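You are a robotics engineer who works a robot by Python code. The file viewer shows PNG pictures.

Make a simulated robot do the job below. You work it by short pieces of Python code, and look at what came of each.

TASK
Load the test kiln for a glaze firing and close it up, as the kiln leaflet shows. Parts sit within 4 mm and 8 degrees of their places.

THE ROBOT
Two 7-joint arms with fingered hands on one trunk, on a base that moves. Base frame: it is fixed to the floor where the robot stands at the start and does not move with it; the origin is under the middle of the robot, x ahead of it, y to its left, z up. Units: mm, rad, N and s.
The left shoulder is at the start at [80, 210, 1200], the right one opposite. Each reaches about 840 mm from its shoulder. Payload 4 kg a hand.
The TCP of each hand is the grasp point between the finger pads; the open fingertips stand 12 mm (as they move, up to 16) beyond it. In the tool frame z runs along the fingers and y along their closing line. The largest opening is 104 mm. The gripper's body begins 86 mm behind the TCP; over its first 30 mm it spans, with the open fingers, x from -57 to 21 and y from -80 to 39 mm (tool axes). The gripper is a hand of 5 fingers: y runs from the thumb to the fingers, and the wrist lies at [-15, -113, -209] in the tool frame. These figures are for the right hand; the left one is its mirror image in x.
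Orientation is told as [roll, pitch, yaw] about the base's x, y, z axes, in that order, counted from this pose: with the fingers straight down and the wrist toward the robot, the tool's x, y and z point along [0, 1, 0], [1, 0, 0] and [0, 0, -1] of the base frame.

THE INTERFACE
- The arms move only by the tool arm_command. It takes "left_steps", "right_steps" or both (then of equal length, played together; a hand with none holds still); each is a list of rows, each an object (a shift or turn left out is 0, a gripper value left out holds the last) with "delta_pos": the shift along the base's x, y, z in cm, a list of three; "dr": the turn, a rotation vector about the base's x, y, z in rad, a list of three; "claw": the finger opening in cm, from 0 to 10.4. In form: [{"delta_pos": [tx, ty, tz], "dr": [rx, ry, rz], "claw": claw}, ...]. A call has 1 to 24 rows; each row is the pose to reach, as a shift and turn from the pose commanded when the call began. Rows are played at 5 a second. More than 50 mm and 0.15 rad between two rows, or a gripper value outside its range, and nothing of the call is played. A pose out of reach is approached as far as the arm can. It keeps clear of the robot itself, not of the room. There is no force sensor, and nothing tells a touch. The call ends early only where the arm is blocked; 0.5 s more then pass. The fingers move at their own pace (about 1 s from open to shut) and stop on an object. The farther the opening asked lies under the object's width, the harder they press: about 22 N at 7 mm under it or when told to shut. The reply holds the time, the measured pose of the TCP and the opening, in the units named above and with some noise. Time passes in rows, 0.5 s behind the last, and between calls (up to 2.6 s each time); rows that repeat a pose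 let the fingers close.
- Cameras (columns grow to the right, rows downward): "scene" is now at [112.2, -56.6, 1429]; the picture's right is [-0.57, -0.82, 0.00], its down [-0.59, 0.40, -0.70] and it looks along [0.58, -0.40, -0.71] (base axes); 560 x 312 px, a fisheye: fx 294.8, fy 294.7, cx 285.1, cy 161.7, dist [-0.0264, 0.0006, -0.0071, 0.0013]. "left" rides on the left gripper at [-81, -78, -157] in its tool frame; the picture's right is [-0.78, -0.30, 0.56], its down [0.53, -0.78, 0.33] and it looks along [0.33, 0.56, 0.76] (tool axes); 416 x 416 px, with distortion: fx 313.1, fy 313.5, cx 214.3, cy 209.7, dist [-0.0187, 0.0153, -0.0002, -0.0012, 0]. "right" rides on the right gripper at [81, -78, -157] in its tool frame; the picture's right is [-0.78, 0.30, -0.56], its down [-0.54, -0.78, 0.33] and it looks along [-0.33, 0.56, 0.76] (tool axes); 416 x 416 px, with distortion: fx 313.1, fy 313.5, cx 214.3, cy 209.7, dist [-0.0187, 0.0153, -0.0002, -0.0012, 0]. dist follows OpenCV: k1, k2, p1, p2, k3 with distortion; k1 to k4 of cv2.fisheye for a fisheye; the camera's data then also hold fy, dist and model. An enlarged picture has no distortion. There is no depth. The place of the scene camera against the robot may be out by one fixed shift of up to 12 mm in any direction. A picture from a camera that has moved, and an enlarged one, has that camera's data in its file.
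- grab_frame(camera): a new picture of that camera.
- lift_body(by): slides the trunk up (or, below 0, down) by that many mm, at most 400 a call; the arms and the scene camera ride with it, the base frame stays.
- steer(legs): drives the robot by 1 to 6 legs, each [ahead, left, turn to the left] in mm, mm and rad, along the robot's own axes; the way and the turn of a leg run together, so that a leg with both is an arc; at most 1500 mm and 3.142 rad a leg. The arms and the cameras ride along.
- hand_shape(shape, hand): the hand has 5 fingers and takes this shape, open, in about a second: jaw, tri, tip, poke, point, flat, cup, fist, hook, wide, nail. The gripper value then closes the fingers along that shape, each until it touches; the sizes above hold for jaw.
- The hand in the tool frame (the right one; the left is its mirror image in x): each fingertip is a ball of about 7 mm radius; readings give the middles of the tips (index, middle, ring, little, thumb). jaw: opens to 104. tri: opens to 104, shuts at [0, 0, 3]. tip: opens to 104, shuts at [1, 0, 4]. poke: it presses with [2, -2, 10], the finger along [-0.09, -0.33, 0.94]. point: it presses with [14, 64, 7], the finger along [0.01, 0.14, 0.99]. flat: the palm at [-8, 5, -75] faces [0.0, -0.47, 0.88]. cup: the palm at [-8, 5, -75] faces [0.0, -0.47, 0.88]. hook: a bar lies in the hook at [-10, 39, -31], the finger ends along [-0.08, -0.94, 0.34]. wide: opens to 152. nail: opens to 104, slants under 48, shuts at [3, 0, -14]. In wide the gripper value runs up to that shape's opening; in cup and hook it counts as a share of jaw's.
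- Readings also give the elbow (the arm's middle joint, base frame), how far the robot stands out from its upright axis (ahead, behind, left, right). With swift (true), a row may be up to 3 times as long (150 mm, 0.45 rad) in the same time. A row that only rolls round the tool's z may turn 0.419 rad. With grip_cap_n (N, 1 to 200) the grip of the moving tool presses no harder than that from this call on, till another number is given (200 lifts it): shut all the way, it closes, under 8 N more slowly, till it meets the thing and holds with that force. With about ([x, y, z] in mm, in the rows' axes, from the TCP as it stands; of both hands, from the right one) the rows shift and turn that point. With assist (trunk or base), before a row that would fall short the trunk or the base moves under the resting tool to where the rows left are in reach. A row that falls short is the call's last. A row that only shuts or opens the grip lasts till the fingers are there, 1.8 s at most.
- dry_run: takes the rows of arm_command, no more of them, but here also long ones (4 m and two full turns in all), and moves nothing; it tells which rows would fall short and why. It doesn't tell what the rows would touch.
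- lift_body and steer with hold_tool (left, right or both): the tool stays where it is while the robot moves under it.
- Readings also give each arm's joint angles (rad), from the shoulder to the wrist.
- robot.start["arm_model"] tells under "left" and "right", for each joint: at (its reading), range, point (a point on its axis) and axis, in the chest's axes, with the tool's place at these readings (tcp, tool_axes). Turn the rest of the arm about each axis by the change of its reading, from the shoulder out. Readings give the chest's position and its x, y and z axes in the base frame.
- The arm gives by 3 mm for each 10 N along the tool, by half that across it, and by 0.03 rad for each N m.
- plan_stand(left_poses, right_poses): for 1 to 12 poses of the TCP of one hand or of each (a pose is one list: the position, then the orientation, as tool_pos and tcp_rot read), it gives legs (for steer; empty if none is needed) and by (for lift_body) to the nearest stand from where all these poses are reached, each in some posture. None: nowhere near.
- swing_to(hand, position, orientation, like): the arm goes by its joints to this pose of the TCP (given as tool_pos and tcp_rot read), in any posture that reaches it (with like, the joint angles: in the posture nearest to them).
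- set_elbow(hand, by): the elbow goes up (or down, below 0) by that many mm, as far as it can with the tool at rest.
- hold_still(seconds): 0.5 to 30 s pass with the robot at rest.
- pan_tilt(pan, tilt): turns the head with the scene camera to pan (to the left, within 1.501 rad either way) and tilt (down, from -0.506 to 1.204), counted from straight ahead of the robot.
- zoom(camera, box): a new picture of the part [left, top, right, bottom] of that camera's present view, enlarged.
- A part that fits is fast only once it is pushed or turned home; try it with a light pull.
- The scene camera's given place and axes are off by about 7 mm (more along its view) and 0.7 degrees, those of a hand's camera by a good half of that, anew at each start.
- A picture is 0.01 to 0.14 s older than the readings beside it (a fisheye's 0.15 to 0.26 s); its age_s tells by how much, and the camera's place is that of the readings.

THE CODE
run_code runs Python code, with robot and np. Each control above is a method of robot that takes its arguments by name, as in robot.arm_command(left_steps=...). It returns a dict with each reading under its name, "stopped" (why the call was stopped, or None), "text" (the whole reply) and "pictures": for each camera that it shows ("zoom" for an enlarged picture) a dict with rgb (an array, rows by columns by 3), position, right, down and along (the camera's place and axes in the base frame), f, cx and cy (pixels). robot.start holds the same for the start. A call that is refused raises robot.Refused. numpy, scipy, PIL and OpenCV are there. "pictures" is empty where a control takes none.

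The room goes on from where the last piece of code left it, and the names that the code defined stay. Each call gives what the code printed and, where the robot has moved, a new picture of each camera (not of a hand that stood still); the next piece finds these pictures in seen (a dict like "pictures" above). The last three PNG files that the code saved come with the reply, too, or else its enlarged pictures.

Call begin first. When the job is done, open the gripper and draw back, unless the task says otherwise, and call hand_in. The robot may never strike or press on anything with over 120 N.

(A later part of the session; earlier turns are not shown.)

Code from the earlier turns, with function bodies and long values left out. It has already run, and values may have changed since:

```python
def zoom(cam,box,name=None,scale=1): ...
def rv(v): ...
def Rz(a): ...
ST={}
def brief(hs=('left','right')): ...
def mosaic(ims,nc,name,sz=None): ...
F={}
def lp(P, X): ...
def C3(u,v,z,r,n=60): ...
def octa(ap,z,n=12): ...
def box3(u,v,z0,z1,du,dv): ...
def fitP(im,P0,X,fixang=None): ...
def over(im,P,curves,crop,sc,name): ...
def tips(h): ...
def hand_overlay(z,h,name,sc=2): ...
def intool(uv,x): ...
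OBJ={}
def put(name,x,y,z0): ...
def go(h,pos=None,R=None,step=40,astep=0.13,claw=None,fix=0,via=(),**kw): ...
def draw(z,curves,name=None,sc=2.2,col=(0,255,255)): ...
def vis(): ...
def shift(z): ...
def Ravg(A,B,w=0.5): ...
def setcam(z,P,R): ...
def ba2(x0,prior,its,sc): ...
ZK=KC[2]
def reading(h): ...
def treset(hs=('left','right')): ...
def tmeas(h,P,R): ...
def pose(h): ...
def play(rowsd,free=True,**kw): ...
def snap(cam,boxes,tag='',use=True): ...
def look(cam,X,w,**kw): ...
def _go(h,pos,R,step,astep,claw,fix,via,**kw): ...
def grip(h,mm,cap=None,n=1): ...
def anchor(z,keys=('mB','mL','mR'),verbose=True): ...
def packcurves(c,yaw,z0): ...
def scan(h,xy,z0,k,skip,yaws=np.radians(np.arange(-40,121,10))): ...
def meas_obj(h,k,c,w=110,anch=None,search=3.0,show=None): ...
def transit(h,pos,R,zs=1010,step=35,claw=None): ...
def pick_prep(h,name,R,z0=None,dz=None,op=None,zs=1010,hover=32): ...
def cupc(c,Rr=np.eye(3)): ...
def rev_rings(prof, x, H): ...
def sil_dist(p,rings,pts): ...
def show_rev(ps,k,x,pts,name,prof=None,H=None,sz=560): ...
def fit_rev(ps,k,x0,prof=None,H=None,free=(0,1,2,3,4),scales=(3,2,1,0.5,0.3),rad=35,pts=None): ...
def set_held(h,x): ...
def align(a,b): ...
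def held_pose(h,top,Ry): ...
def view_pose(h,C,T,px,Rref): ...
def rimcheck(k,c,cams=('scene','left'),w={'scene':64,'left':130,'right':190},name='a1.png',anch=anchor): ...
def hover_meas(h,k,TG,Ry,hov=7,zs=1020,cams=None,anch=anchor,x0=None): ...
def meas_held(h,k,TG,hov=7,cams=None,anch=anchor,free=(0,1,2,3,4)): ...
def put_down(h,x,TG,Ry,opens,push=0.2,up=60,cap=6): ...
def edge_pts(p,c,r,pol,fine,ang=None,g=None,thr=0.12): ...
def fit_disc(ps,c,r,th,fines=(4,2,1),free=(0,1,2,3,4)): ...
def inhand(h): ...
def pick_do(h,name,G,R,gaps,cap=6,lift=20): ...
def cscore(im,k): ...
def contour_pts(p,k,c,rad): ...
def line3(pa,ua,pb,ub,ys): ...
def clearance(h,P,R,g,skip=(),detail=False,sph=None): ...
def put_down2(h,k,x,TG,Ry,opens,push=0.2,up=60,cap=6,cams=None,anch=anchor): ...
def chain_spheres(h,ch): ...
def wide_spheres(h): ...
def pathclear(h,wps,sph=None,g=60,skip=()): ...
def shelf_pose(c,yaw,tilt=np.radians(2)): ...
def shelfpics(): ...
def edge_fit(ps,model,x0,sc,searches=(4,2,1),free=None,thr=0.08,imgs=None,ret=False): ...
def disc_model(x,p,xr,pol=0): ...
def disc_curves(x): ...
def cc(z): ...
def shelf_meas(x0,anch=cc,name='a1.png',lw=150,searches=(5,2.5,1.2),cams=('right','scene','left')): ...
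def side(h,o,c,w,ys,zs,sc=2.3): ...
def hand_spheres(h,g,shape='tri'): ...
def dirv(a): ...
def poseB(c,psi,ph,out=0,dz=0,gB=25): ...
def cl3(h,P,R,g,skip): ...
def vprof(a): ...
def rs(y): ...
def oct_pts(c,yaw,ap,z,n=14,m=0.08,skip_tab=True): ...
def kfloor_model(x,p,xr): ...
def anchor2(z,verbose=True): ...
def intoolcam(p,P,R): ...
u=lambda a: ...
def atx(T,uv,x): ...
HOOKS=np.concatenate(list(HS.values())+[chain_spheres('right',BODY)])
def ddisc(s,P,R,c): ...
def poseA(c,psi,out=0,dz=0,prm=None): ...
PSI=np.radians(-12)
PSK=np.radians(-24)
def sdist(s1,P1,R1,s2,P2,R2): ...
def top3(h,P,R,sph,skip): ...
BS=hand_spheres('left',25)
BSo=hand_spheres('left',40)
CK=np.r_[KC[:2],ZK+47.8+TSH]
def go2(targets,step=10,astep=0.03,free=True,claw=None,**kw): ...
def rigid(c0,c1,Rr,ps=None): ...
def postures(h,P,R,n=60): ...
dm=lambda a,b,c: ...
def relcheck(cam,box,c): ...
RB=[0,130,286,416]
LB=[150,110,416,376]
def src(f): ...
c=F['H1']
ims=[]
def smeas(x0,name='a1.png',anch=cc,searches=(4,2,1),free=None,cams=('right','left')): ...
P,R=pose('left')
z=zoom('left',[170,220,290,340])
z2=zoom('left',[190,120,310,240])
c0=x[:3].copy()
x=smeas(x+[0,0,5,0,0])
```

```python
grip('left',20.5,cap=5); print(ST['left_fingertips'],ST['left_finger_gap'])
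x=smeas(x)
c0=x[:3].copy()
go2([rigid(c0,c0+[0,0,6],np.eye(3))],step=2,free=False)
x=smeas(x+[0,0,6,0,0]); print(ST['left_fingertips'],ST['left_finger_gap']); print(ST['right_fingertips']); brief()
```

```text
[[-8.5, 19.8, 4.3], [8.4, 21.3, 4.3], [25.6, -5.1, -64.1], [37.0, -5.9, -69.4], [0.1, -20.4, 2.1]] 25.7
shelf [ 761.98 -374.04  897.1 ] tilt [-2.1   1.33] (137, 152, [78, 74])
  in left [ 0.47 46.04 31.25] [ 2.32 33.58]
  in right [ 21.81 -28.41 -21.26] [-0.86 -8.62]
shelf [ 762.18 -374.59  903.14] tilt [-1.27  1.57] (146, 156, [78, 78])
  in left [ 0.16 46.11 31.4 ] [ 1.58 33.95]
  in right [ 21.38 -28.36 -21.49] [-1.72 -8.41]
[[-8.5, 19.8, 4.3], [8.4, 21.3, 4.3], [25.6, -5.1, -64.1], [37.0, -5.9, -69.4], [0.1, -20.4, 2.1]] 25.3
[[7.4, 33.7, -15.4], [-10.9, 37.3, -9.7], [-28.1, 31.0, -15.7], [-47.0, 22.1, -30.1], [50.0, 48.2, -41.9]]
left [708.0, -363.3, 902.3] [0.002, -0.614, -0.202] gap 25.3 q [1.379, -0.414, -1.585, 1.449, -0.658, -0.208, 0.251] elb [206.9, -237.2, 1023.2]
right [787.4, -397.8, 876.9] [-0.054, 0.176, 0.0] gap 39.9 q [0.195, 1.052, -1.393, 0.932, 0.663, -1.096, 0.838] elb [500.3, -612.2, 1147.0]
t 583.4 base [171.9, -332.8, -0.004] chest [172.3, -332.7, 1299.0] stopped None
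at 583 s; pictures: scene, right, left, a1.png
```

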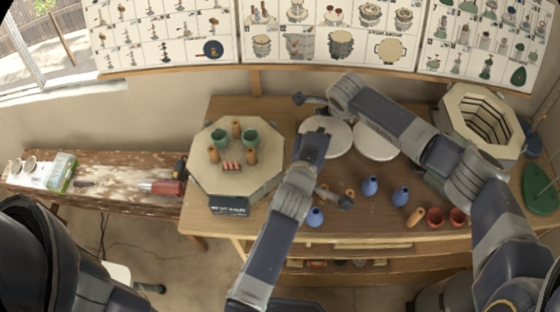

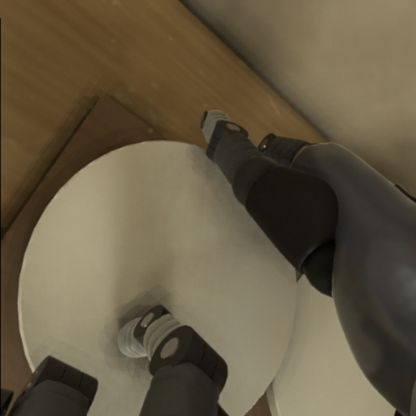

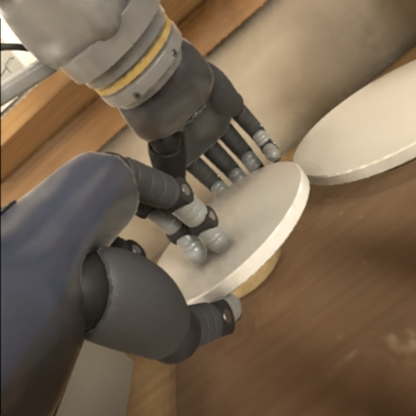

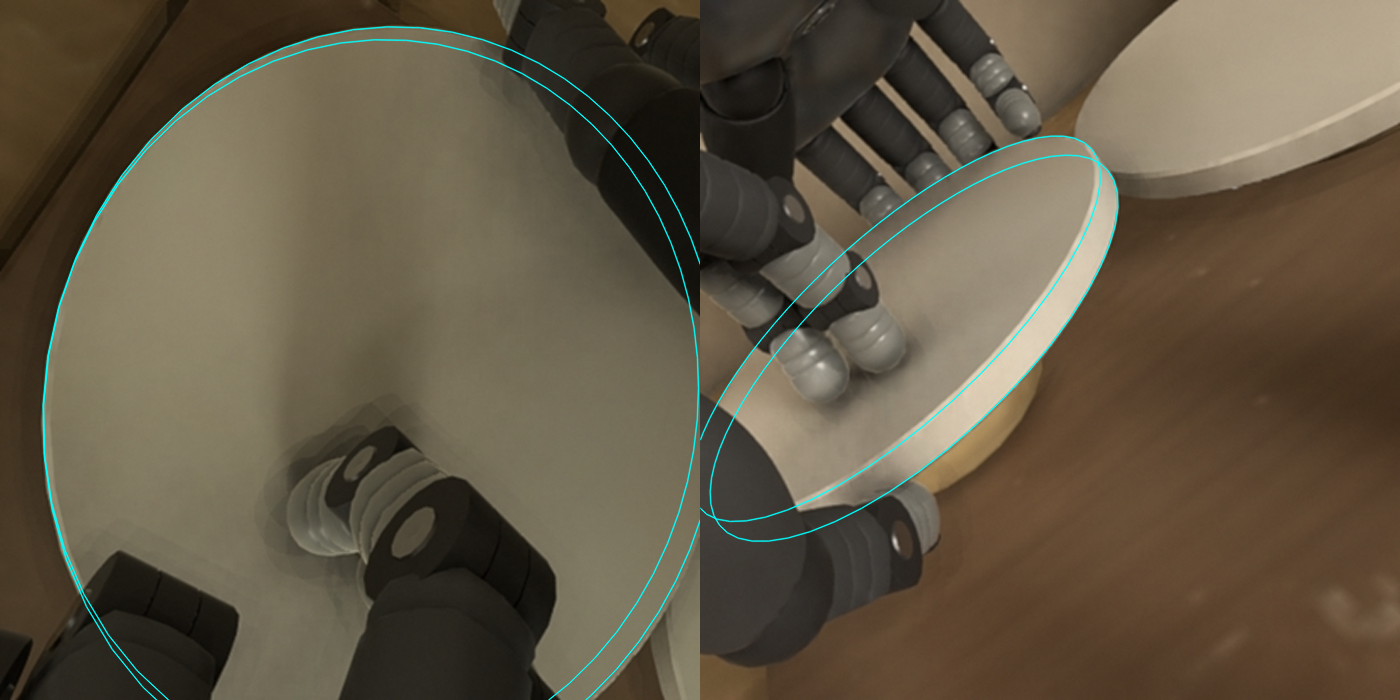

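```python
def tipsrel(x):
    n=rv([x[3],x[4],0])@[0,0,1.]
    for h,idx in (('left',(0,1,4)),('right',(0,1,2))):
        P,R=pose(h); out=[]
        for i in idx:
            d=P+R@np.array(ST[h+'_fingertips'][i])-x[:3]; a=d@n; out.append((round(float(np.linalg.norm(d-a*n)),1),round(float(a),1)))
        print('  tips',h,out)
tipsrel(x)
P,R=pose('right'); go('right',P-dirv(PSI)*1.5+[0,0,1.5],R,step=1,free=False)
x=smeas(x); tipsrel(x); print(ST['left_fingertips'],ST['left_finger_gap']); print(ST['right_fingertips'])
```

```text
tips left [(38.3, 6.0), (36.9, 7.3), (70.9, -15.8)]
  tips right [(62.2, -14.7), (71.3, -20.3), (76.4, -13.0)]
shelf [ 761.21 -374.62  903.93] tilt [-1.28  0.55] (133, 150, [71, 79])
  in left [-0.07 45.8  30.21] [ 1.38 33.14]
  in right [ 20.78 -27.74 -20.95] [-1.72 -9.43]
  tips left [(37.9, 6.5), (35.9, 7.2), (70.6, -16.3)]
  tips right [(61.0, -13.6), (70.2, -20.8), (75.4, -13.4)]
[[-8.7, 19.6, 3.4], [8.4, 21.3, 4.3], [25.6, -5.1, -64.1], [37.0, -5.9, -69.4], [-0.7, -21.2, 2.7]] 25.2
[[7.4, 33.2, -16.9], [-10.9, 37.3, -9.7], [-28.1, 31.0, -15.7], [-47.0, 22.1, -30.1], [50.0, 48.2, -41.9]]
at 584 s; pictures: scene, a1.png
```

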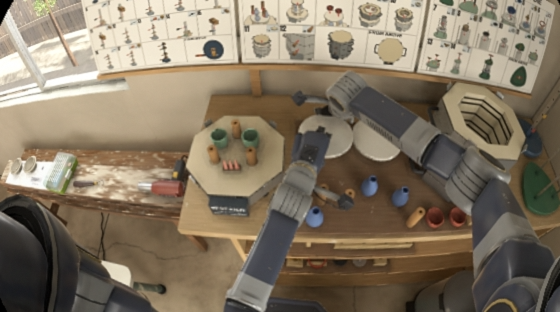

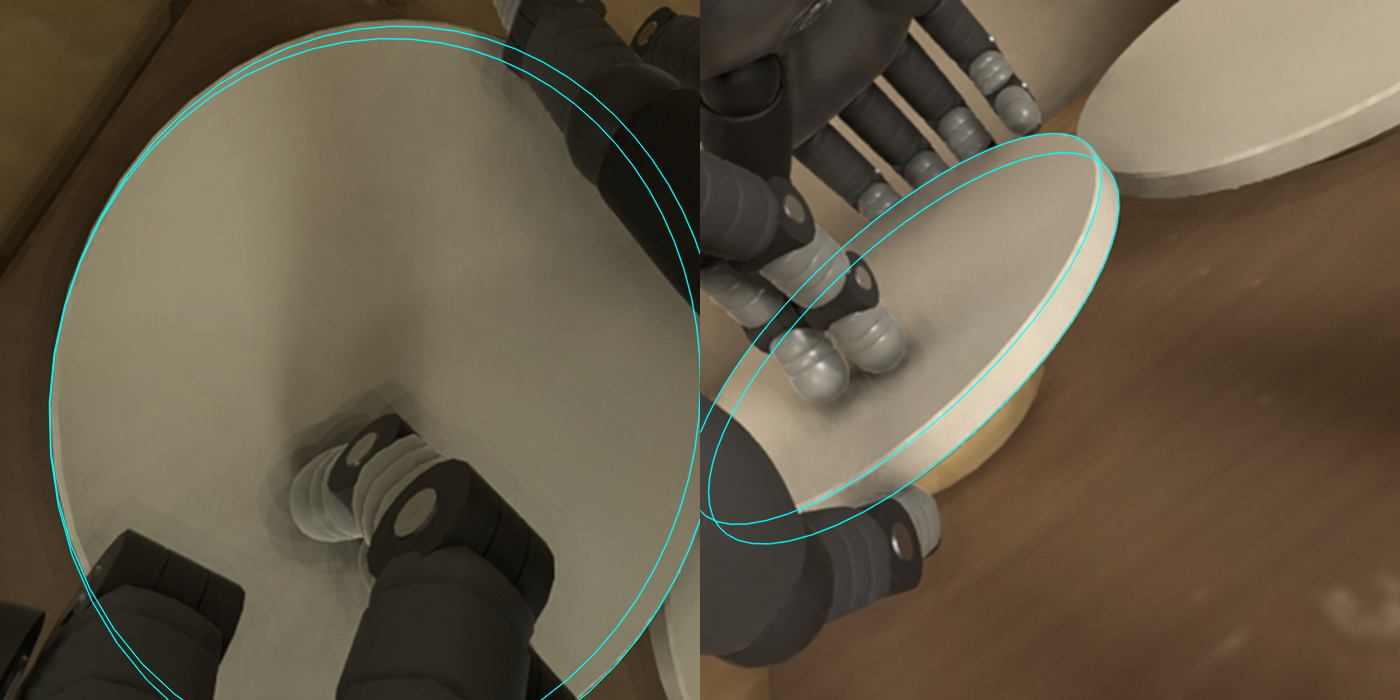

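```python
CUR=dict(x=x.copy())
def carry(c1,dpsi=0,step=6,name='a1.png',Rr=None,anch=cc,free=True):
    x=CUR['x']; Rr=Rz(dpsi) if Rr is None else Rr
    go2([rigid(x[:3],c1,Rr)],step=step,astep=0.015,free=free)
    t=Rr@rv([x[3],x[4],0])@[0,0,1.]
    x=smeas(np.r_[c1,-t[1],t[0]],name=name,anch=anch); CUR['x']=x; tipsrel(x); print('  gap',ST['left_finger_gap'],'elbows',ST['left_elbow'],ST['right_elbow']); return x
H1=F['H1'].copy()
x=carry(H1+[-5,0,45],step=5)
x=carry(H1+[-25,2,80],step=5,name='a2.png'); brief()
```

```text
shelf [ 754.58 -372.62  937.11] tilt [-1.92 -0.56] (113, 138, [77, 61])
  in left [ 0.52 45.89 30.17] [ 1.74 32.13]
  in right [ 22.01 -27.19 -21.13] [ -1.1  -10.56]
  tips left [(38.0, 7.1), (36.1, 7.1), (71.0, -14.9)]
  tips right [(60.2, -15.9), (69.8, -22.5), (75.5, -15.1)]
  gap 25.2 elbows [204.9, -223.0, 1017.8] [503.4, -625.2, 1159.1]
shelf [ 733.58 -372.19  972.46] tilt [-0.24  0.33] (128, 143, [79, 64])
  in left [-0.08 45.82 30.07] [ 0.23 33.13]
  in right [ 21.98 -27.62 -21.61] [-2.79 -9.7 ]
  tips left [(37.8, 6.6), (37.2, 7.4), (70.5, -16.4)]
  tips right [(61.5, -13.5), (70.7, -21.1), (76.2, -13.3)]
  gap 26.4 elbows [190.7, -215.7, 1019.0] [499.7, -640.6, 1161.5]
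left [679.7, -360.3, 971.3] [-0.004, -0.612, -0.206] gap 26.4 q [1.185, -0.367, -1.567, 1.726, -0.625, -0.469, 0.267] elb [190.7, -215.7, 1019.0]
right [757.4, -396.5, 946.3] [-0.054, 0.176, 0.001] gap 39.7 q [0.298, 1.119, -1.382, 1.216, 0.686, -1.314, 0.901] elb [499.7, -640.6, 1161.5]
t 588.8 base [171.9, -332.8, -0.004] chest [173.1, -333.3, 1296.3] stopped None
at 589 s; pictures: scene, right, left, a1.png, a2.png
```

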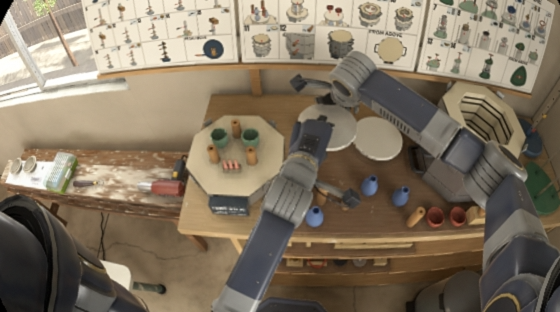

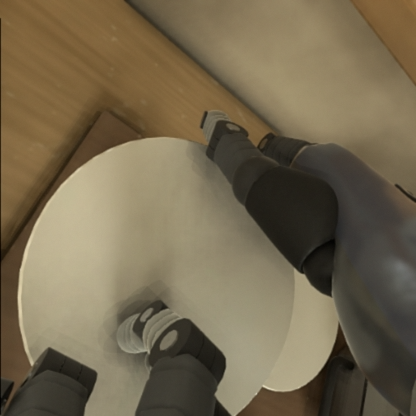

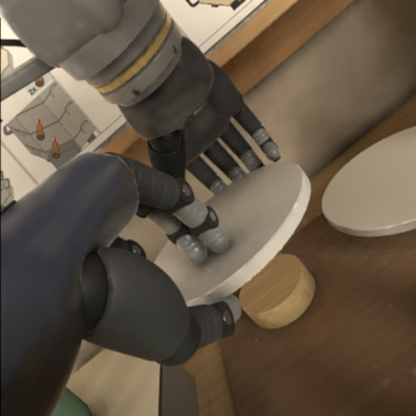

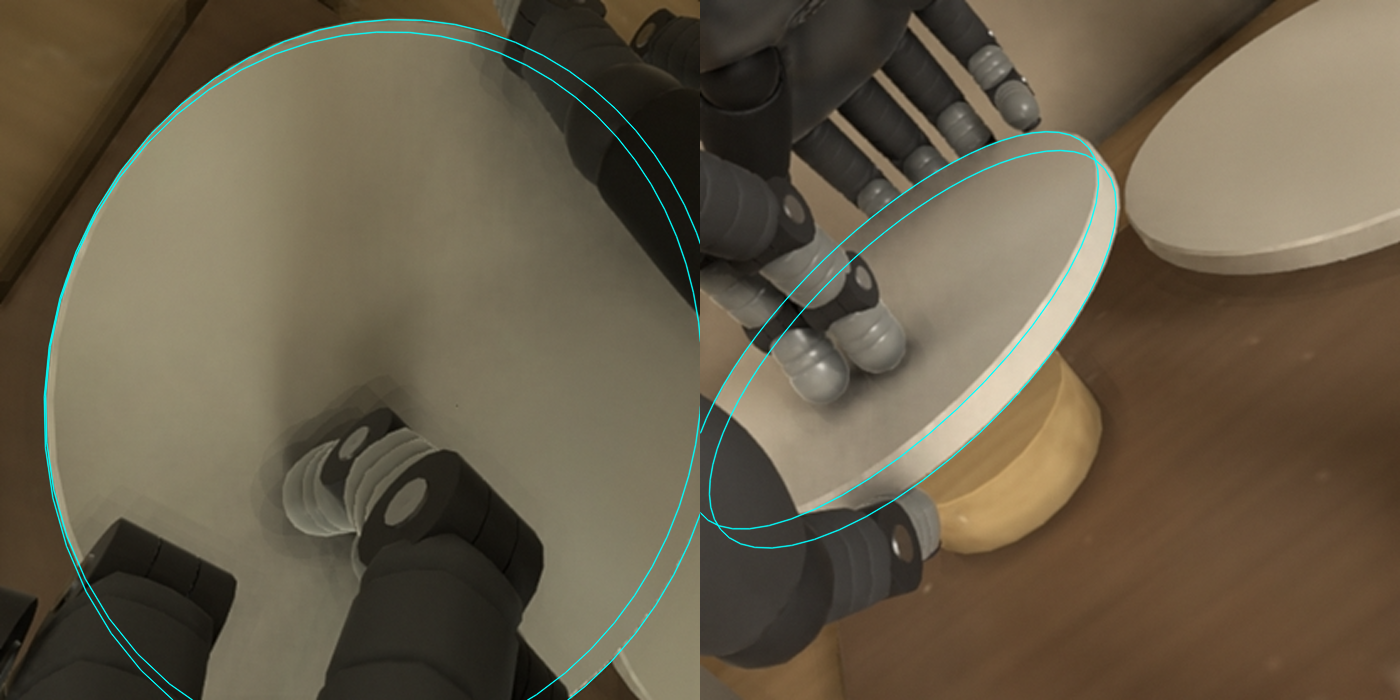

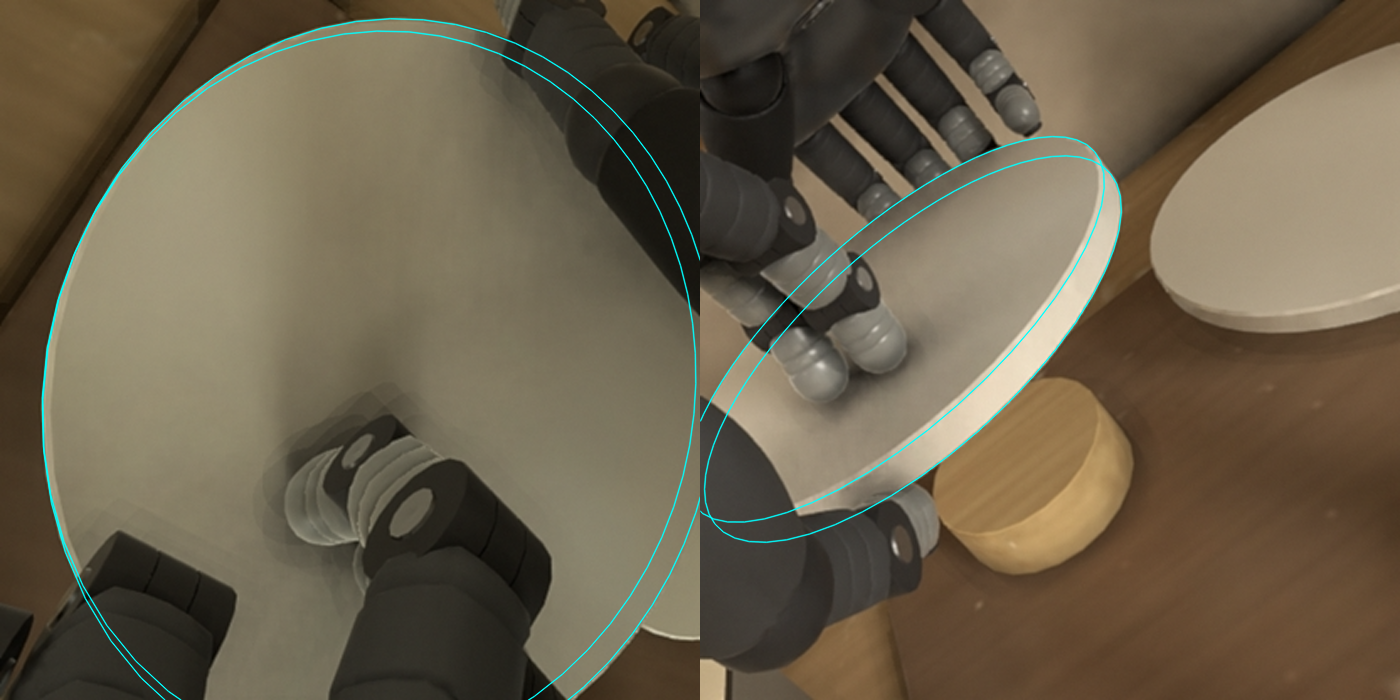

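```python
print([j['range'] for j in robot.start['arm_model']['right']['joints']] if 'joints' in robot.start['arm_model']['right'] else robot.start['arm_model']['right'])
A=H1+[-45,5,113]; B=CK+[0,0,30]
x=carry(A,step=5)
x=carry(A+(B-A)*0.25,dpsi=(PSK-PSI)*0.25,step=6,name='a2.png'); brief()
```

```text
{'at': [1.2795, 1.49714, -0.48869, 1.60989, 1.33012, -2.01394, 0.12095], 'range': [[-1.8675, 1.8675], [-1.15192, 2.16421], [-2.56563, 2.56563], [0.03491, 2.56563], [-2.86234, 2.86234], [-2.00713, 2.00713], [-3.00197, 3.00197]], 'point': [[76.7, -207.8, 70.7], [76.9, -207.9, 0.7], [102.7, -293.9, -5.7], [153.6, -496.0, -38.3], [191.1, -466.3, 47.3], [283.9, -443.5, 227.5], [326.2, -443.7, 171.8]], 'axis': [[0.0026, -0.0018, -1.0], [-0.9579, -0.2872, -0.002], [0.2866, -0.9554, -0.0712], [-0.837, -0.2859, 0.4665], [0.4545, 0.1114, 0.8837], [0.0963, -0.9925, 0.0755], [0.6051, -0.0019, -0.7961]], 'slides': [False, False, False, False, False, False, False], 'tcp': [398.2, -429.0, 18.7], 'tool_axes': [[-0.0003, 1.0, -0.0026], [1.0, 0.0003, 0.0042], [0.0042, -0.0026, -1.0]]}
shelf [ 713.89 -369.38 1005.98] tilt [-1.64  0.22] (126, 145, [79, 66])
  in left [-0.78 46.24 29.64] [ 1.52 32.77]
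  in right [ 21.1  -27.76 -22.48] [-1.42 -9.83]
  tips left [(37.9, 7.3), (37.4, 7.3), (70.7, -16.5)]
  tips right [(59.3, -15.7), (70.0, -23.0), (75.4, -15.5)]
  gap 28.5 elbows [177.7, -210.7, 1017.9] [501.2, -650.0, 1173.2]
shelf [ 702.56 -315.07 1005.64] tilt [-2.11  0.3 ] (111, 136, [75, 61])
  in left [-0.86 46.31 29.42] [ 1.94 32.89]
  in right [ 21.15 -28.61 -22.72] [-0.9  -9.88]
  tips left [(37.8, 6.9), (36.7, 7.1), (70.6, -16.9)]
  tips right [(60.5, -16.2), (70.6, -23.7), (75.9, -16.4)]
  gap 28.3 elbows [168.3, -167.6, 1010.1] [513.2, -607.4, 1176.4]
left [649.0, -301.2, 1003.8] [-0.005, -0.619, -0.252] gap 28.3 q [0.674, -0.274, -1.002, 1.995, -0.223, -0.572, -0.012] elb [168.3, -167.6, 1010.1]
right [725.5, -339.7, 979.3] [-0.053, 0.177, -0.054] gap 39.7 q [0.164, 1.161, -1.344, 1.283, 0.674, -1.482, 1.086] elb [513.2, -607.4, 1176.4]
t 594.0 base [171.9, -332.8, -0.004] chest [172.6, -332.5, 1297.0] stopped None
at 594 s; pictures: scene, right, left, a1.png, a2.png
```

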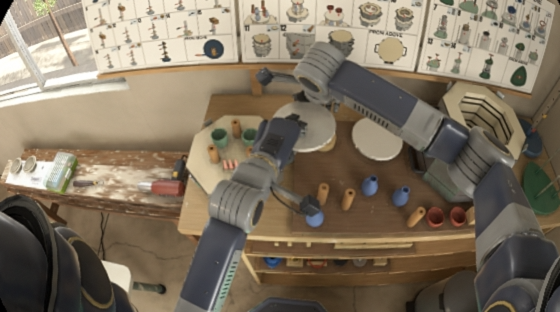

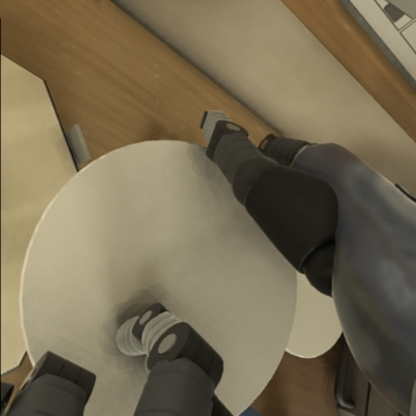

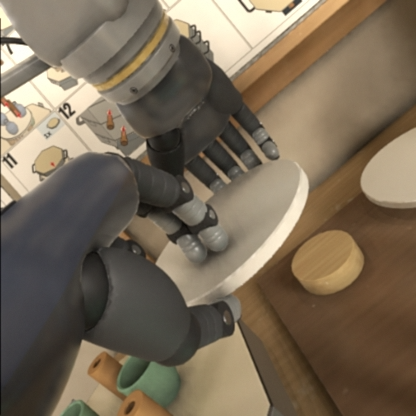

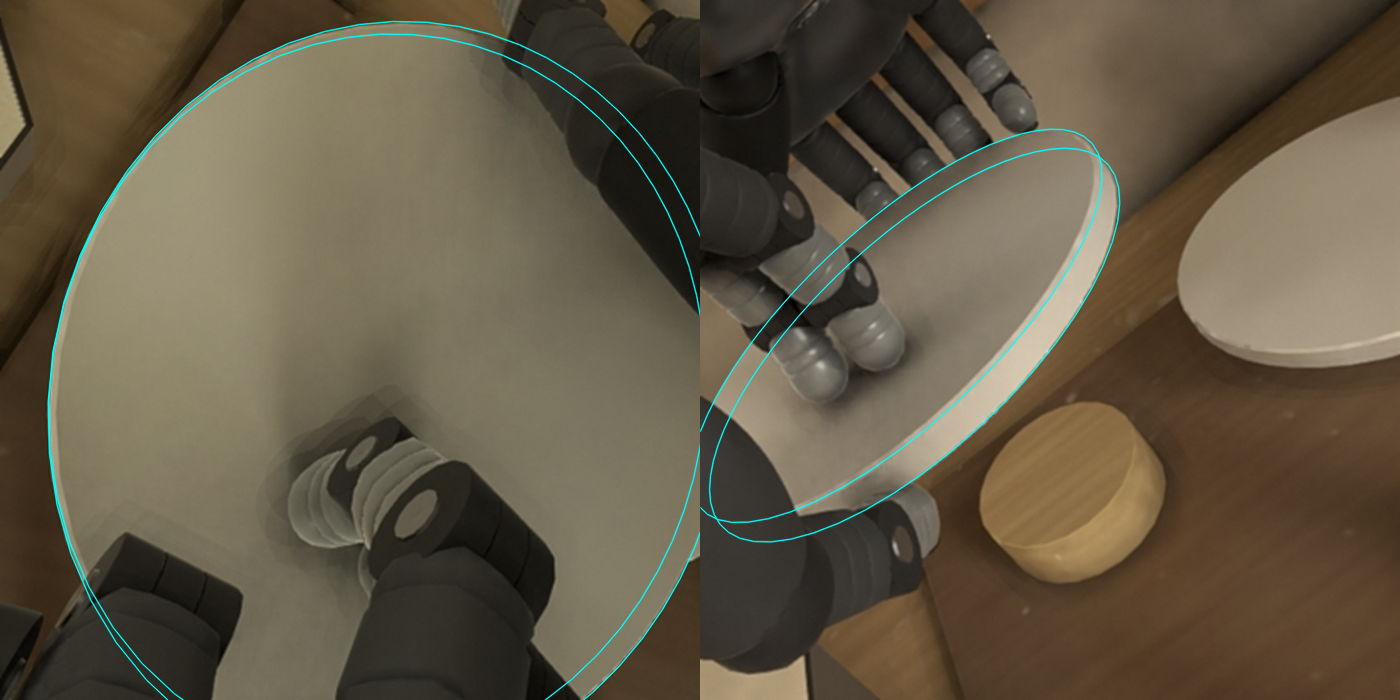

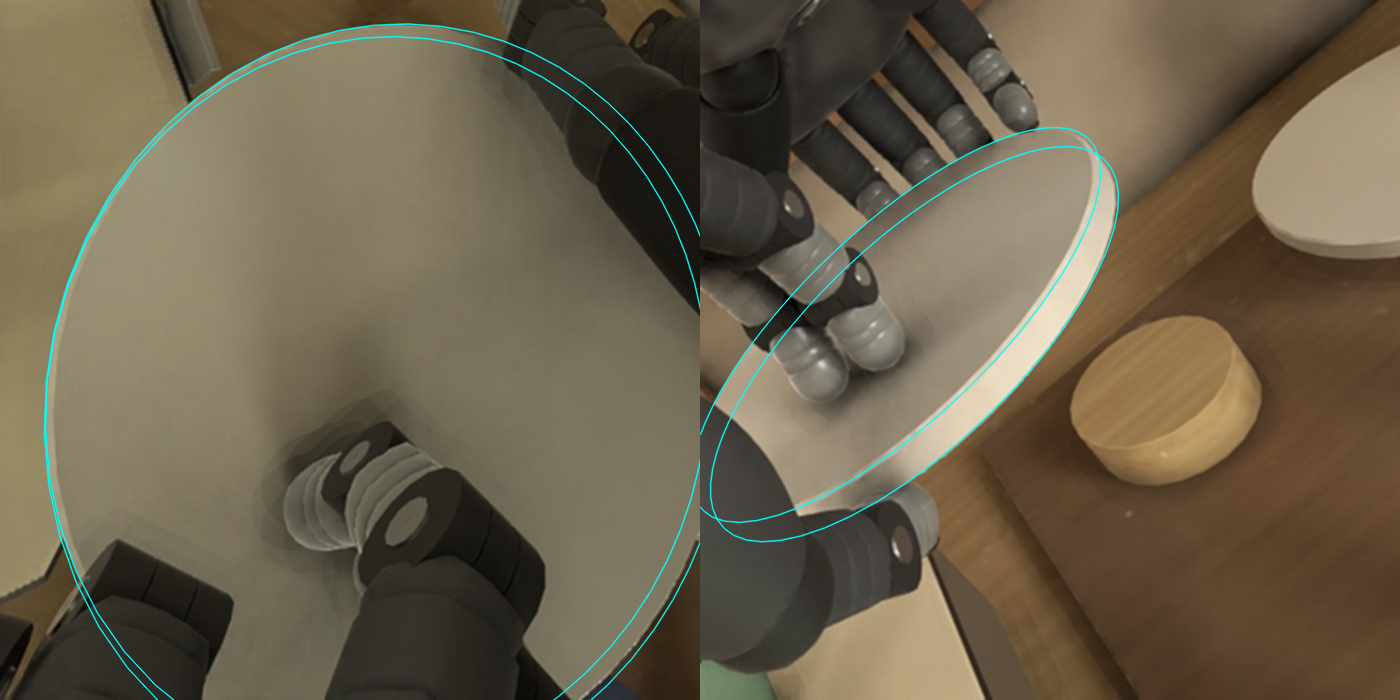

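```python
x=carry(A+(B-A)*0.5,dpsi=(PSK-PSI)*0.25,step=6)
x=carry(A+(B-A)*0.75,dpsi=(PSK-PSI)*0.25,step=6,name='a1.png')
x=carry(B,dpsi=(PSK-PSI)*0.25,step=6,name='a2.png'); brief()
```

```text
shelf [ 692.79 -261.08 1004.92] tilt [-1.32  0.33] (110, 124, [72, 52])
  in left [-1.36 46.54 29.1 ] [ 1.32 32.81]
  in right [ 20.81 -28.93 -23.21] [-1.71 -9.85]
  tips left [(37.7, 6.7), (36.8, 6.6), (70.7, -17.1)]
  tips right [(60.4, -17.2), (70.8, -23.7), (76.0, -16.2)]
  gap 28.3 elbows [154.8, -161.3, 1015.1] [524.0, -559.6, 1180.6]
shelf [ 683.85 -207.49 1004.06] tilt [-1.49 -0.24] (106, 122, [71, 51])
  in left [-0.62 47.6  30.65] [ 1.18 32.19]
  in right [ 20.25 -27.29 -22.34] [ -1.67 -10.56]
  tips left [(39.5, 7.8), (38.2, 7.8), (72.6, -15.5)]
  tips right [(59.7, -16.2), (68.9, -23.4), (74.3, -15.9)]
  gap 28.3 elbows [157.0, -163.8, 1014.0] [527.2, -508.2, 1189.7]
shelf [ 671.73 -151.87 1004.24] tilt [-2.74  0.69] (138, 144, [77, 67])
  in left [ 0.24 46.86 31.01] [ 2.6  32.42]
  in right [ 21.28 -26.16 -22.28] [ -0.12 -10.14]
  tips left [(39.4, 8.1), (38.5, 8.5), (72.1, -15.3)]
  tips right [(59.3, -15.8), (68.3, -23.6), (74.0, -16.5)]
  gap 28.3 elbows [179.1, -161.0, 1006.5] [516.7, -456.9, 1194.4]
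left [621.3, -128.9, 1002.9] [-0.004, -0.61, -0.407] gap 28.3 q [0.548, -0.209, -0.063, 2.061, 1.004, -1.066, -1.031] elb [179.1, -161.0, 1006.5]
right [687.3, -176.9, 977.6] [-0.051, 0.181, -0.209] gap 39.7 q [-0.387, 1.244, -1.262, 0.86, 0.658, -1.543, 1.389] elb [516.7, -456.9, 1194.4]
t 601.9 base [171.9, -332.8, -0.004] chest [173.1, -331.1, 1296.9] stopped None
at 602 s; pictures: scene, right, left, a1.png, a2.png
```

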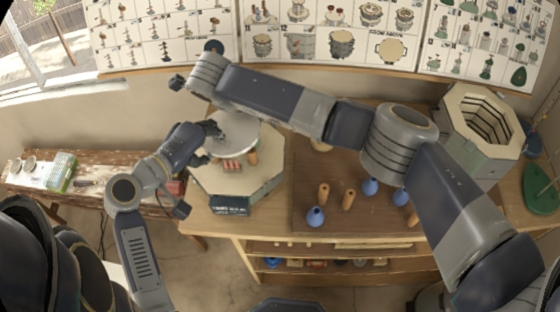

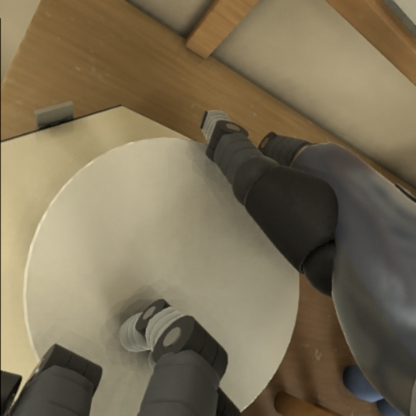

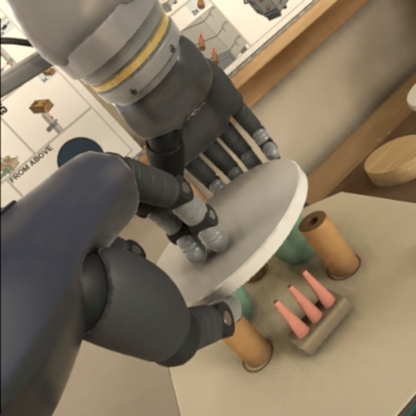

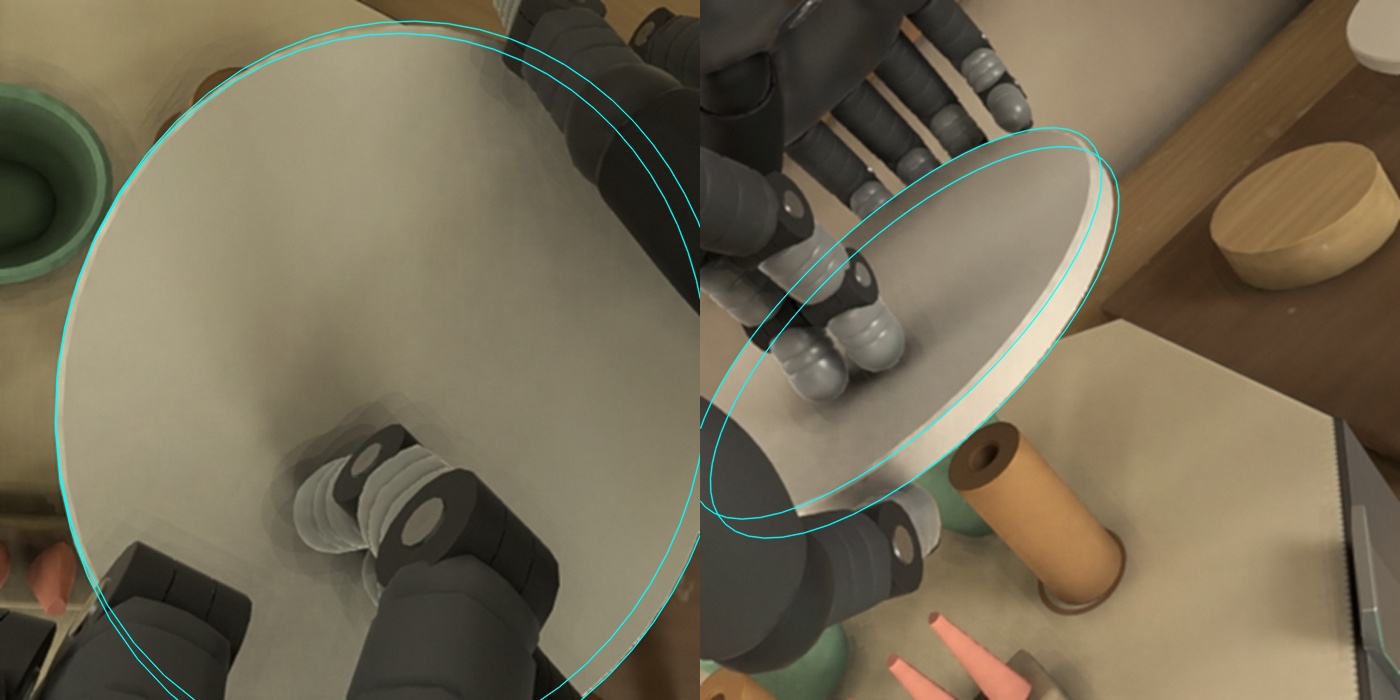

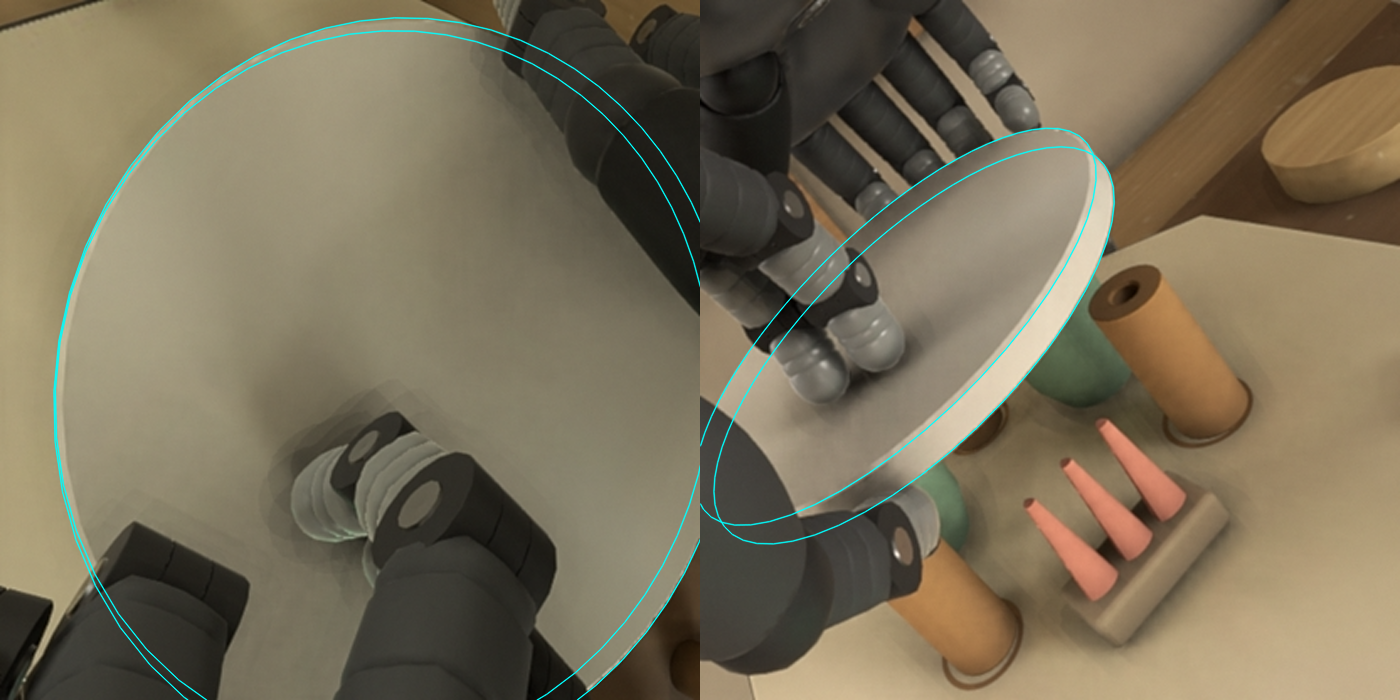

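```python
x=CUR['x']
pl=anchor2(snap('left',[[130,130,416,416]])[0]); pr=anchor2(snap('right',[[0,80,336,416]])[0]); psn=anchor2(look('scene',CK,130))
pl1=anchor(snap('left',[[200,170,416,386]])[0])
for nm,ps in (('l',[pl]),('r',[pr]),('s',[psn]),('all',[pl,pr,psn])):
    xx,info=edge_fit(ps,dm,x,[1,1,1,.014,.014],(3,1.5,1),free=None if nm=='all' else (0,1)); print(nm,xx[:3]-CK,np.degrees(xx[3:]),info)
x=xx; CUR['x']=x
mosaic([draw(p,disc_curves(x)+[oct_pts(120,0)] if False else disc_curves(x),sc=650/p['rgb'].shape[0]) for p in (pl,pr,psn)],3,'a1.png')
Rr=rv([-x[3],-x[4],0]); tg=rigid(x[:3],CK,Rr)
print(OBJ.keys())
for h,sph in (('left',BS),('right',HOOKS)):
    d=clearance(h,*tg[h],25,skip=('H1',),detail=True,sph=sph); print(h,sorted([(round(v,1),k) for k,v in d.items()])[:5])
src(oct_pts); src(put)
```

```text
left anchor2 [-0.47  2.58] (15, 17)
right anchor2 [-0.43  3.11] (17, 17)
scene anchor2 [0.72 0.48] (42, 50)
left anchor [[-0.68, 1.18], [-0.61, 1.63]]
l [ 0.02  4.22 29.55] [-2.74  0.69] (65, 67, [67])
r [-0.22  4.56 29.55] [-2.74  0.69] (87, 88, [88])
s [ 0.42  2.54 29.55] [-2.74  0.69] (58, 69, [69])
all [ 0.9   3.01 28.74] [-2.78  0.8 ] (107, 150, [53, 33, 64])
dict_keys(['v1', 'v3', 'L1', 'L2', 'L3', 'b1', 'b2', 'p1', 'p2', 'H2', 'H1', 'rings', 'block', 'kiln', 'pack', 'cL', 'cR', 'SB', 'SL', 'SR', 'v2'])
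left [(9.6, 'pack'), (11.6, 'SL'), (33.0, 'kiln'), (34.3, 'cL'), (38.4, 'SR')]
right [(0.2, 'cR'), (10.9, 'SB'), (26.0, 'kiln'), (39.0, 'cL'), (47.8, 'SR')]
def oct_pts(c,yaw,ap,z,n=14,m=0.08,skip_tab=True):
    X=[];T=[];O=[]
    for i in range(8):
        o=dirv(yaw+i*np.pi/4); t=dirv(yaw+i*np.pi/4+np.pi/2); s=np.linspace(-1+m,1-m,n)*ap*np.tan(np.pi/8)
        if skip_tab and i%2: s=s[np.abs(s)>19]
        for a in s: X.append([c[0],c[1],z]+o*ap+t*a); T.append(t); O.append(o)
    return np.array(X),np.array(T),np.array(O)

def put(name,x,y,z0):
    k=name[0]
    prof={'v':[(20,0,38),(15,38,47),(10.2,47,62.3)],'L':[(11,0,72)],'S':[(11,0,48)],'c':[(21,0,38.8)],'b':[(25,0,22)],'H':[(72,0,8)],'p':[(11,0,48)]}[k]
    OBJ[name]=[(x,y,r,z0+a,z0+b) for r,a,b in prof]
at 602 s; pictures: a1.png
```

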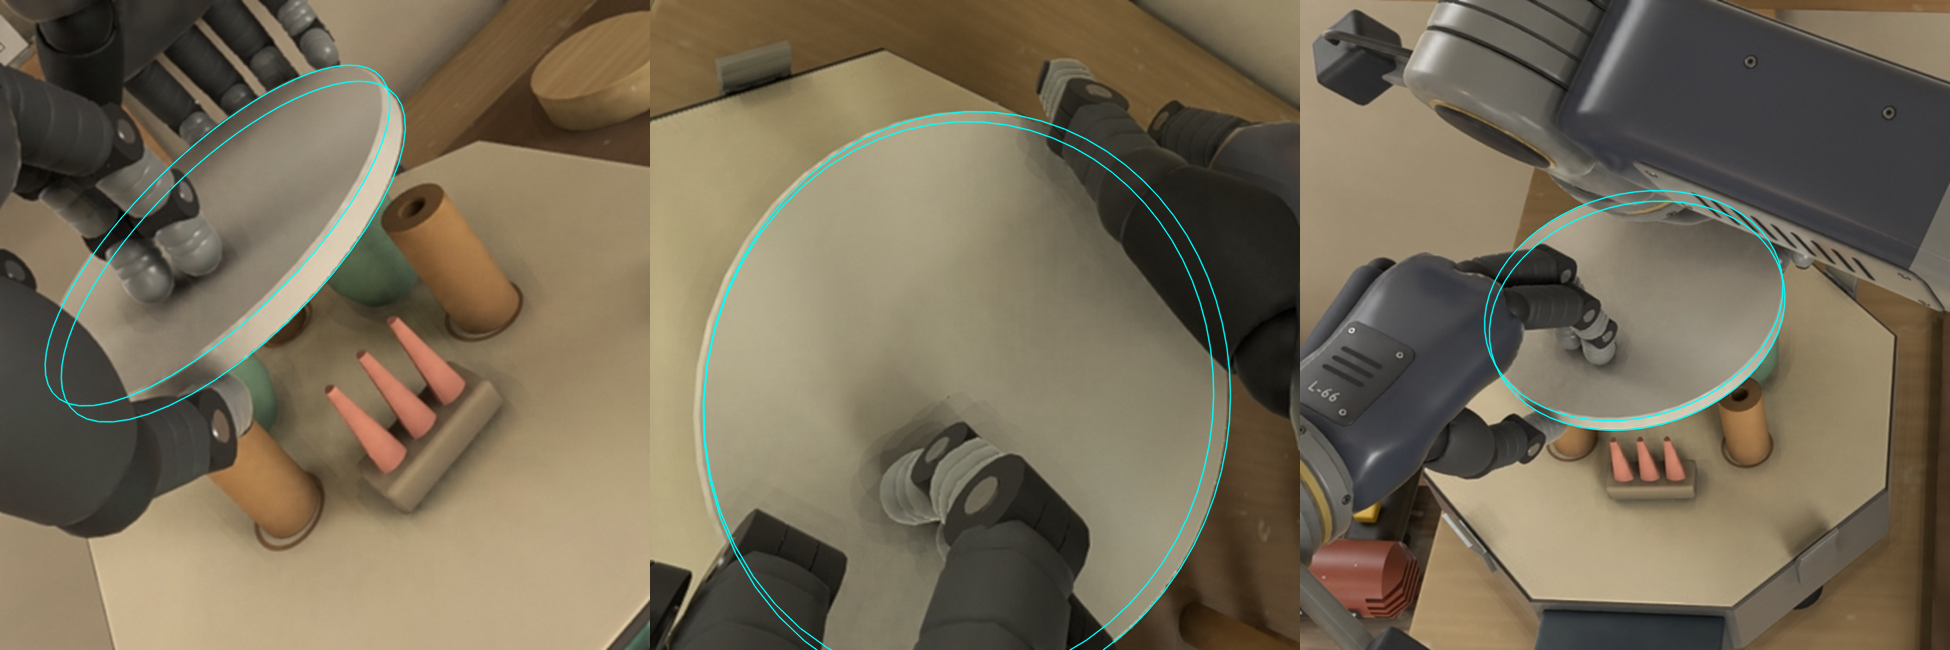

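```python
print(OBJ['pack'],OBJ['cR'],OBJ['SB'])
for dp in (0,2,4,5,6,7,8,10):
    Rr=Rz(np.radians(dp))@rv([-x[3],-x[4],0]); tg=rigid(x[:3],CK,Rr); s=''
    for h,sph in (('left',BS),('left',BSo),('right',HOOKS)):
        d=clearance(h,*tg[h],25,skip=('H1',),detail=True,sph=sph); s+=str(sorted([(round(v,1),k) for k,v in d.items()])[:2])
    print(dp,s)
P,R=tg['right']; X=P+HOOKS[:,:3]@R.T; print(np.c_[np.hypot(*(X[:,:2]-CK[:2]).T),np.degrees(np.arctan2(*(X[:,:2]-CK[:2]).T[::-1]))-3.59,X[:,2]-ZK,HOOKS[:,3]][X[:,2]<985])
```

```text
[(np.float64(618.883687006334), np.float64(-141.57545908147475), 9.5, np.float64(919.3908336913913), np.float64(930.3908336913913)), (np.float64(619.3839980279587), np.float64(-149.55979930979925), 9.5, np.float64(919.3908336913913), np.float64(930.3908336913913)), (np.float64(619.8217701718804), np.float64(-156.54609700958318), 9.5, np.float64(919.3908336913913), np.float64(930.3908336913913)), (np.float64(620.259542315802), np.float64(-163.5323947093671), 9.5, np.float64(919.3908336913913), np.float64(930.3908336913913)), (np.float64(620.7598533374268), np.float64(-171.51673493769158), 9.5, np.float64(919.3908336913913), np.float64(930.3908336913913)), (np.float64(619.0087647617402), np.float64(-143.57154413855588), 4.5, np.float64(919.3908336913913), np.float64(961.3908336913913)), (np.float64(619.8217701718804), np.float64(-156.54609700958318), 4.5, np.float64(919.3908336913913), np.float64(961.3908336913913)), (np.float64(620.6347755820207), np.float64(-169.52064988061048), 4.5, np.float64(919.3908336913913), np.float64(961.3908336913913))] [(np.float64(696.3155420200108), np.float64(-190.82937089709537), 21, np.float64(919.3908336913913), np.float64(958.1908336913913))] [(np.float64(724.5372161468423), np.float64(-149.97863456241814), 11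, np.float64(919.3908336913913), np.float64(967.3908336913913))]
0 [(9.6, 'pack'), (11.6, 'SL')][(15.3, 'pack'), (16.7, 'SL')][(0.2, 'cR'), (10.9, 'SB')]
2 [(8.5, 'pack'), (12.4, 'SL')][(14.2, 'pack'), (17.2, 'SL')][(1.3, 'cR'), (9.1, 'SB')]
4 [(7.4, 'pack'), (13.2, 'SL')][(13.3, 'pack'), (17.7, 'SL')][(2.4, 'cR'), (7.2, 'SB')]
5 [(7.0, 'pack'), (13.6, 'SL')][(13.0, 'pack'), (18.0, 'SL')][(3.0, 'cR'), (6.3, 'SB')]
6 [(6.6, 'pack'), (14.0, 'SL')][(12.6, 'pack'), (18.3, 'SL')][(3.7, 'cR'), (5.4, 'SB')]
7 [(6.3, 'pack'), (14.5, 'SL')][(12.3, 'pack'), (18.6, 'SL')][(4.3, 'cR'), (4.5, 'SB')]
8 [(6.0, 'pack'), (15.0, 'SL')][(12.1, 'pack'), (19.0, 'SL')][(3.5, 'SB'), (4.8, 'cR')]
10 [(5.6, 'pack'), (15.9, 'SL')][(11.8, 'pack'), (19.7, 'SL')][(1.7, 'SB'), (5.5, 'cR')]
[[ 59.64 -19.01  39.59   7.  ]
 [ 67.41 -16.82  41.5    7.25]
 [ 75.26 -15.09  43.41   7.5 ]
 [ 75.26 -15.09  43.41   7.5 ]
 [ 79.6  -14.41  50.44   8.17]
 [ 83.96 -13.81  57.47   8.83]
 [ 88.32 -13.27  64.5    9.5 ]
 [ 88.32 -13.27  64.5    9.5 ]
 [ 69.01 -34.67  32.83   7.  ]
 [ 77.02 -31.14  34.75   7.5 ]
 [ 85.26 -28.28  36.67   8.  ]
 [ 85.26 -28.28  36.67   8.  ]
 [ 88.99 -27.17  42.8    8.5 ]
 [ 92.74 -26.15  48.93   9.  ]
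 [ 96.53 -25.21  55.06   9.5 ]
 [100.33 -24.34  61.18  10.  ]
 [100.33 -24.34  61.18  10.  ]
 [ 75.95 -47.32  39.11   7.  ]
 [ 82.49 -43.33  41.54   7.25]
 [ 89.38 -39.93  43.98   7.5 ]
 [ 89.38 -39.93  43.98   7.5 ]
 [ 92.17 -38.73  49.4    8.  ]
 [ 95.   -37.6   54.81   8.5 ]
 [ 97.86 -36.54  60.23   9.  ]
 [ 85.41 -60.16  55.16   7.  ]
 [ 89.53 -56.04  57.88   7.25]
 [ 94.07 -52.3   60.61   7.5 ]
 [ 94.07 -52.3   60.61   7.5 ]
 [ 81.24  14.29  61.82   8.  ]]
at 602 s; pictures: none, as the robot has not moved
```

```python
def kmeas(x,TG,name='a1.png',boxes=None):
    pl=anchor2(snap('left',[[130,130,416,416]])[0]); pr=anchor2(snap('right',[[0,80,336,416]])[0]); psn=anchor2(look('scene',TG,130))
    for nm,ps in (('l',[pl]),('r',[pr]),('s',[psn]),('all',[pl,pr,psn])):
        xx,info=edge_fit(ps,dm,x,[1,1,1,.014,.014],(3,1.5,1),free=None if nm=='all' else (0,1)); print(nm,xx[:3]-TG,np.degrees(xx[3:]),info)
    mosaic([draw(p,disc_curves(xx)+[C3(TG[0],TG[1],xx[2],3)],sc=650/p['rgb'].shape[0]) for p in (pl,pr,psn)],3,name); return xx
Rr=Rz(np.radians(6))@rv([-x[3]*0.85,-x[4],0]); PSK2=PSK+np.radians(6)
go2([rigid(x[:3]+[0,0.4,0],CK+[0,0,24],Rr)],step=3,astep=0.012)
x=smeas(np.r_[CK+[0,-1.5,24.5],0,0],name='a2.png'); tipsrel(x); xa=kmeas(x+[0,1.5,0,0,0],CK); brief()
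```

```text
shelf [ 670.84 -155.52  999.82] tilt [ 0.93 -0.52] (118, 136, [82, 54])
  in left [-0.05 46.95 30.56] [ 1.23 32.43]
  in right [ 20.53 -26.79 -22.68] [ -1.58 -10.29]
  tips left [(40.3, 7.5), (38.4, 7.9), (71.5, -16.1)]
  tips right [(59.2, -17.0), (68.7, -23.4), (74.2, -15.9)]
left anchor2 [-0.09  1.1 ] (13, 17)
right anchor2 [1.47 1.95] (16, 16)
scene anchor2 [0.57 0.32] (38, 44)
l [-0.48 -0.23 25.13] [ 0.93 -0.52] (53, 63, [63])
r [ 0.52 -0.35 25.13] [ 0.93 -0.52] (77, 95, [95])
s [-0.31 -1.29 25.13] [ 0.93 -0.52] (48, 72, [72])
all [ 0.52 -0.31 23.75] [ 0.48 -0.05] (179, 212, [39, 95, 78])
left [618.5, -138.8, 998.2] [0.048, -0.604, -0.345] gap 28.6 q [0.517, -0.305, -0.136, 2.114, 0.867, -0.888, -0.983] elb [153.5, -173.7, 1016.3]
right [692.1, -178.5, 972.6] [-0.013, 0.171, -0.103] gap 39.7 q [-0.326, 1.229, -1.3, 0.929, 0.672, -1.463, 1.33] elb [521.8, -470.3, 1190.8]
t 604.4 base [171.9, -332.8, -0.004] chest [172.9, -331.1, 1295.9] stopped None
at 604 s; pictures: scene, right, left, a2.png, a1.png
```

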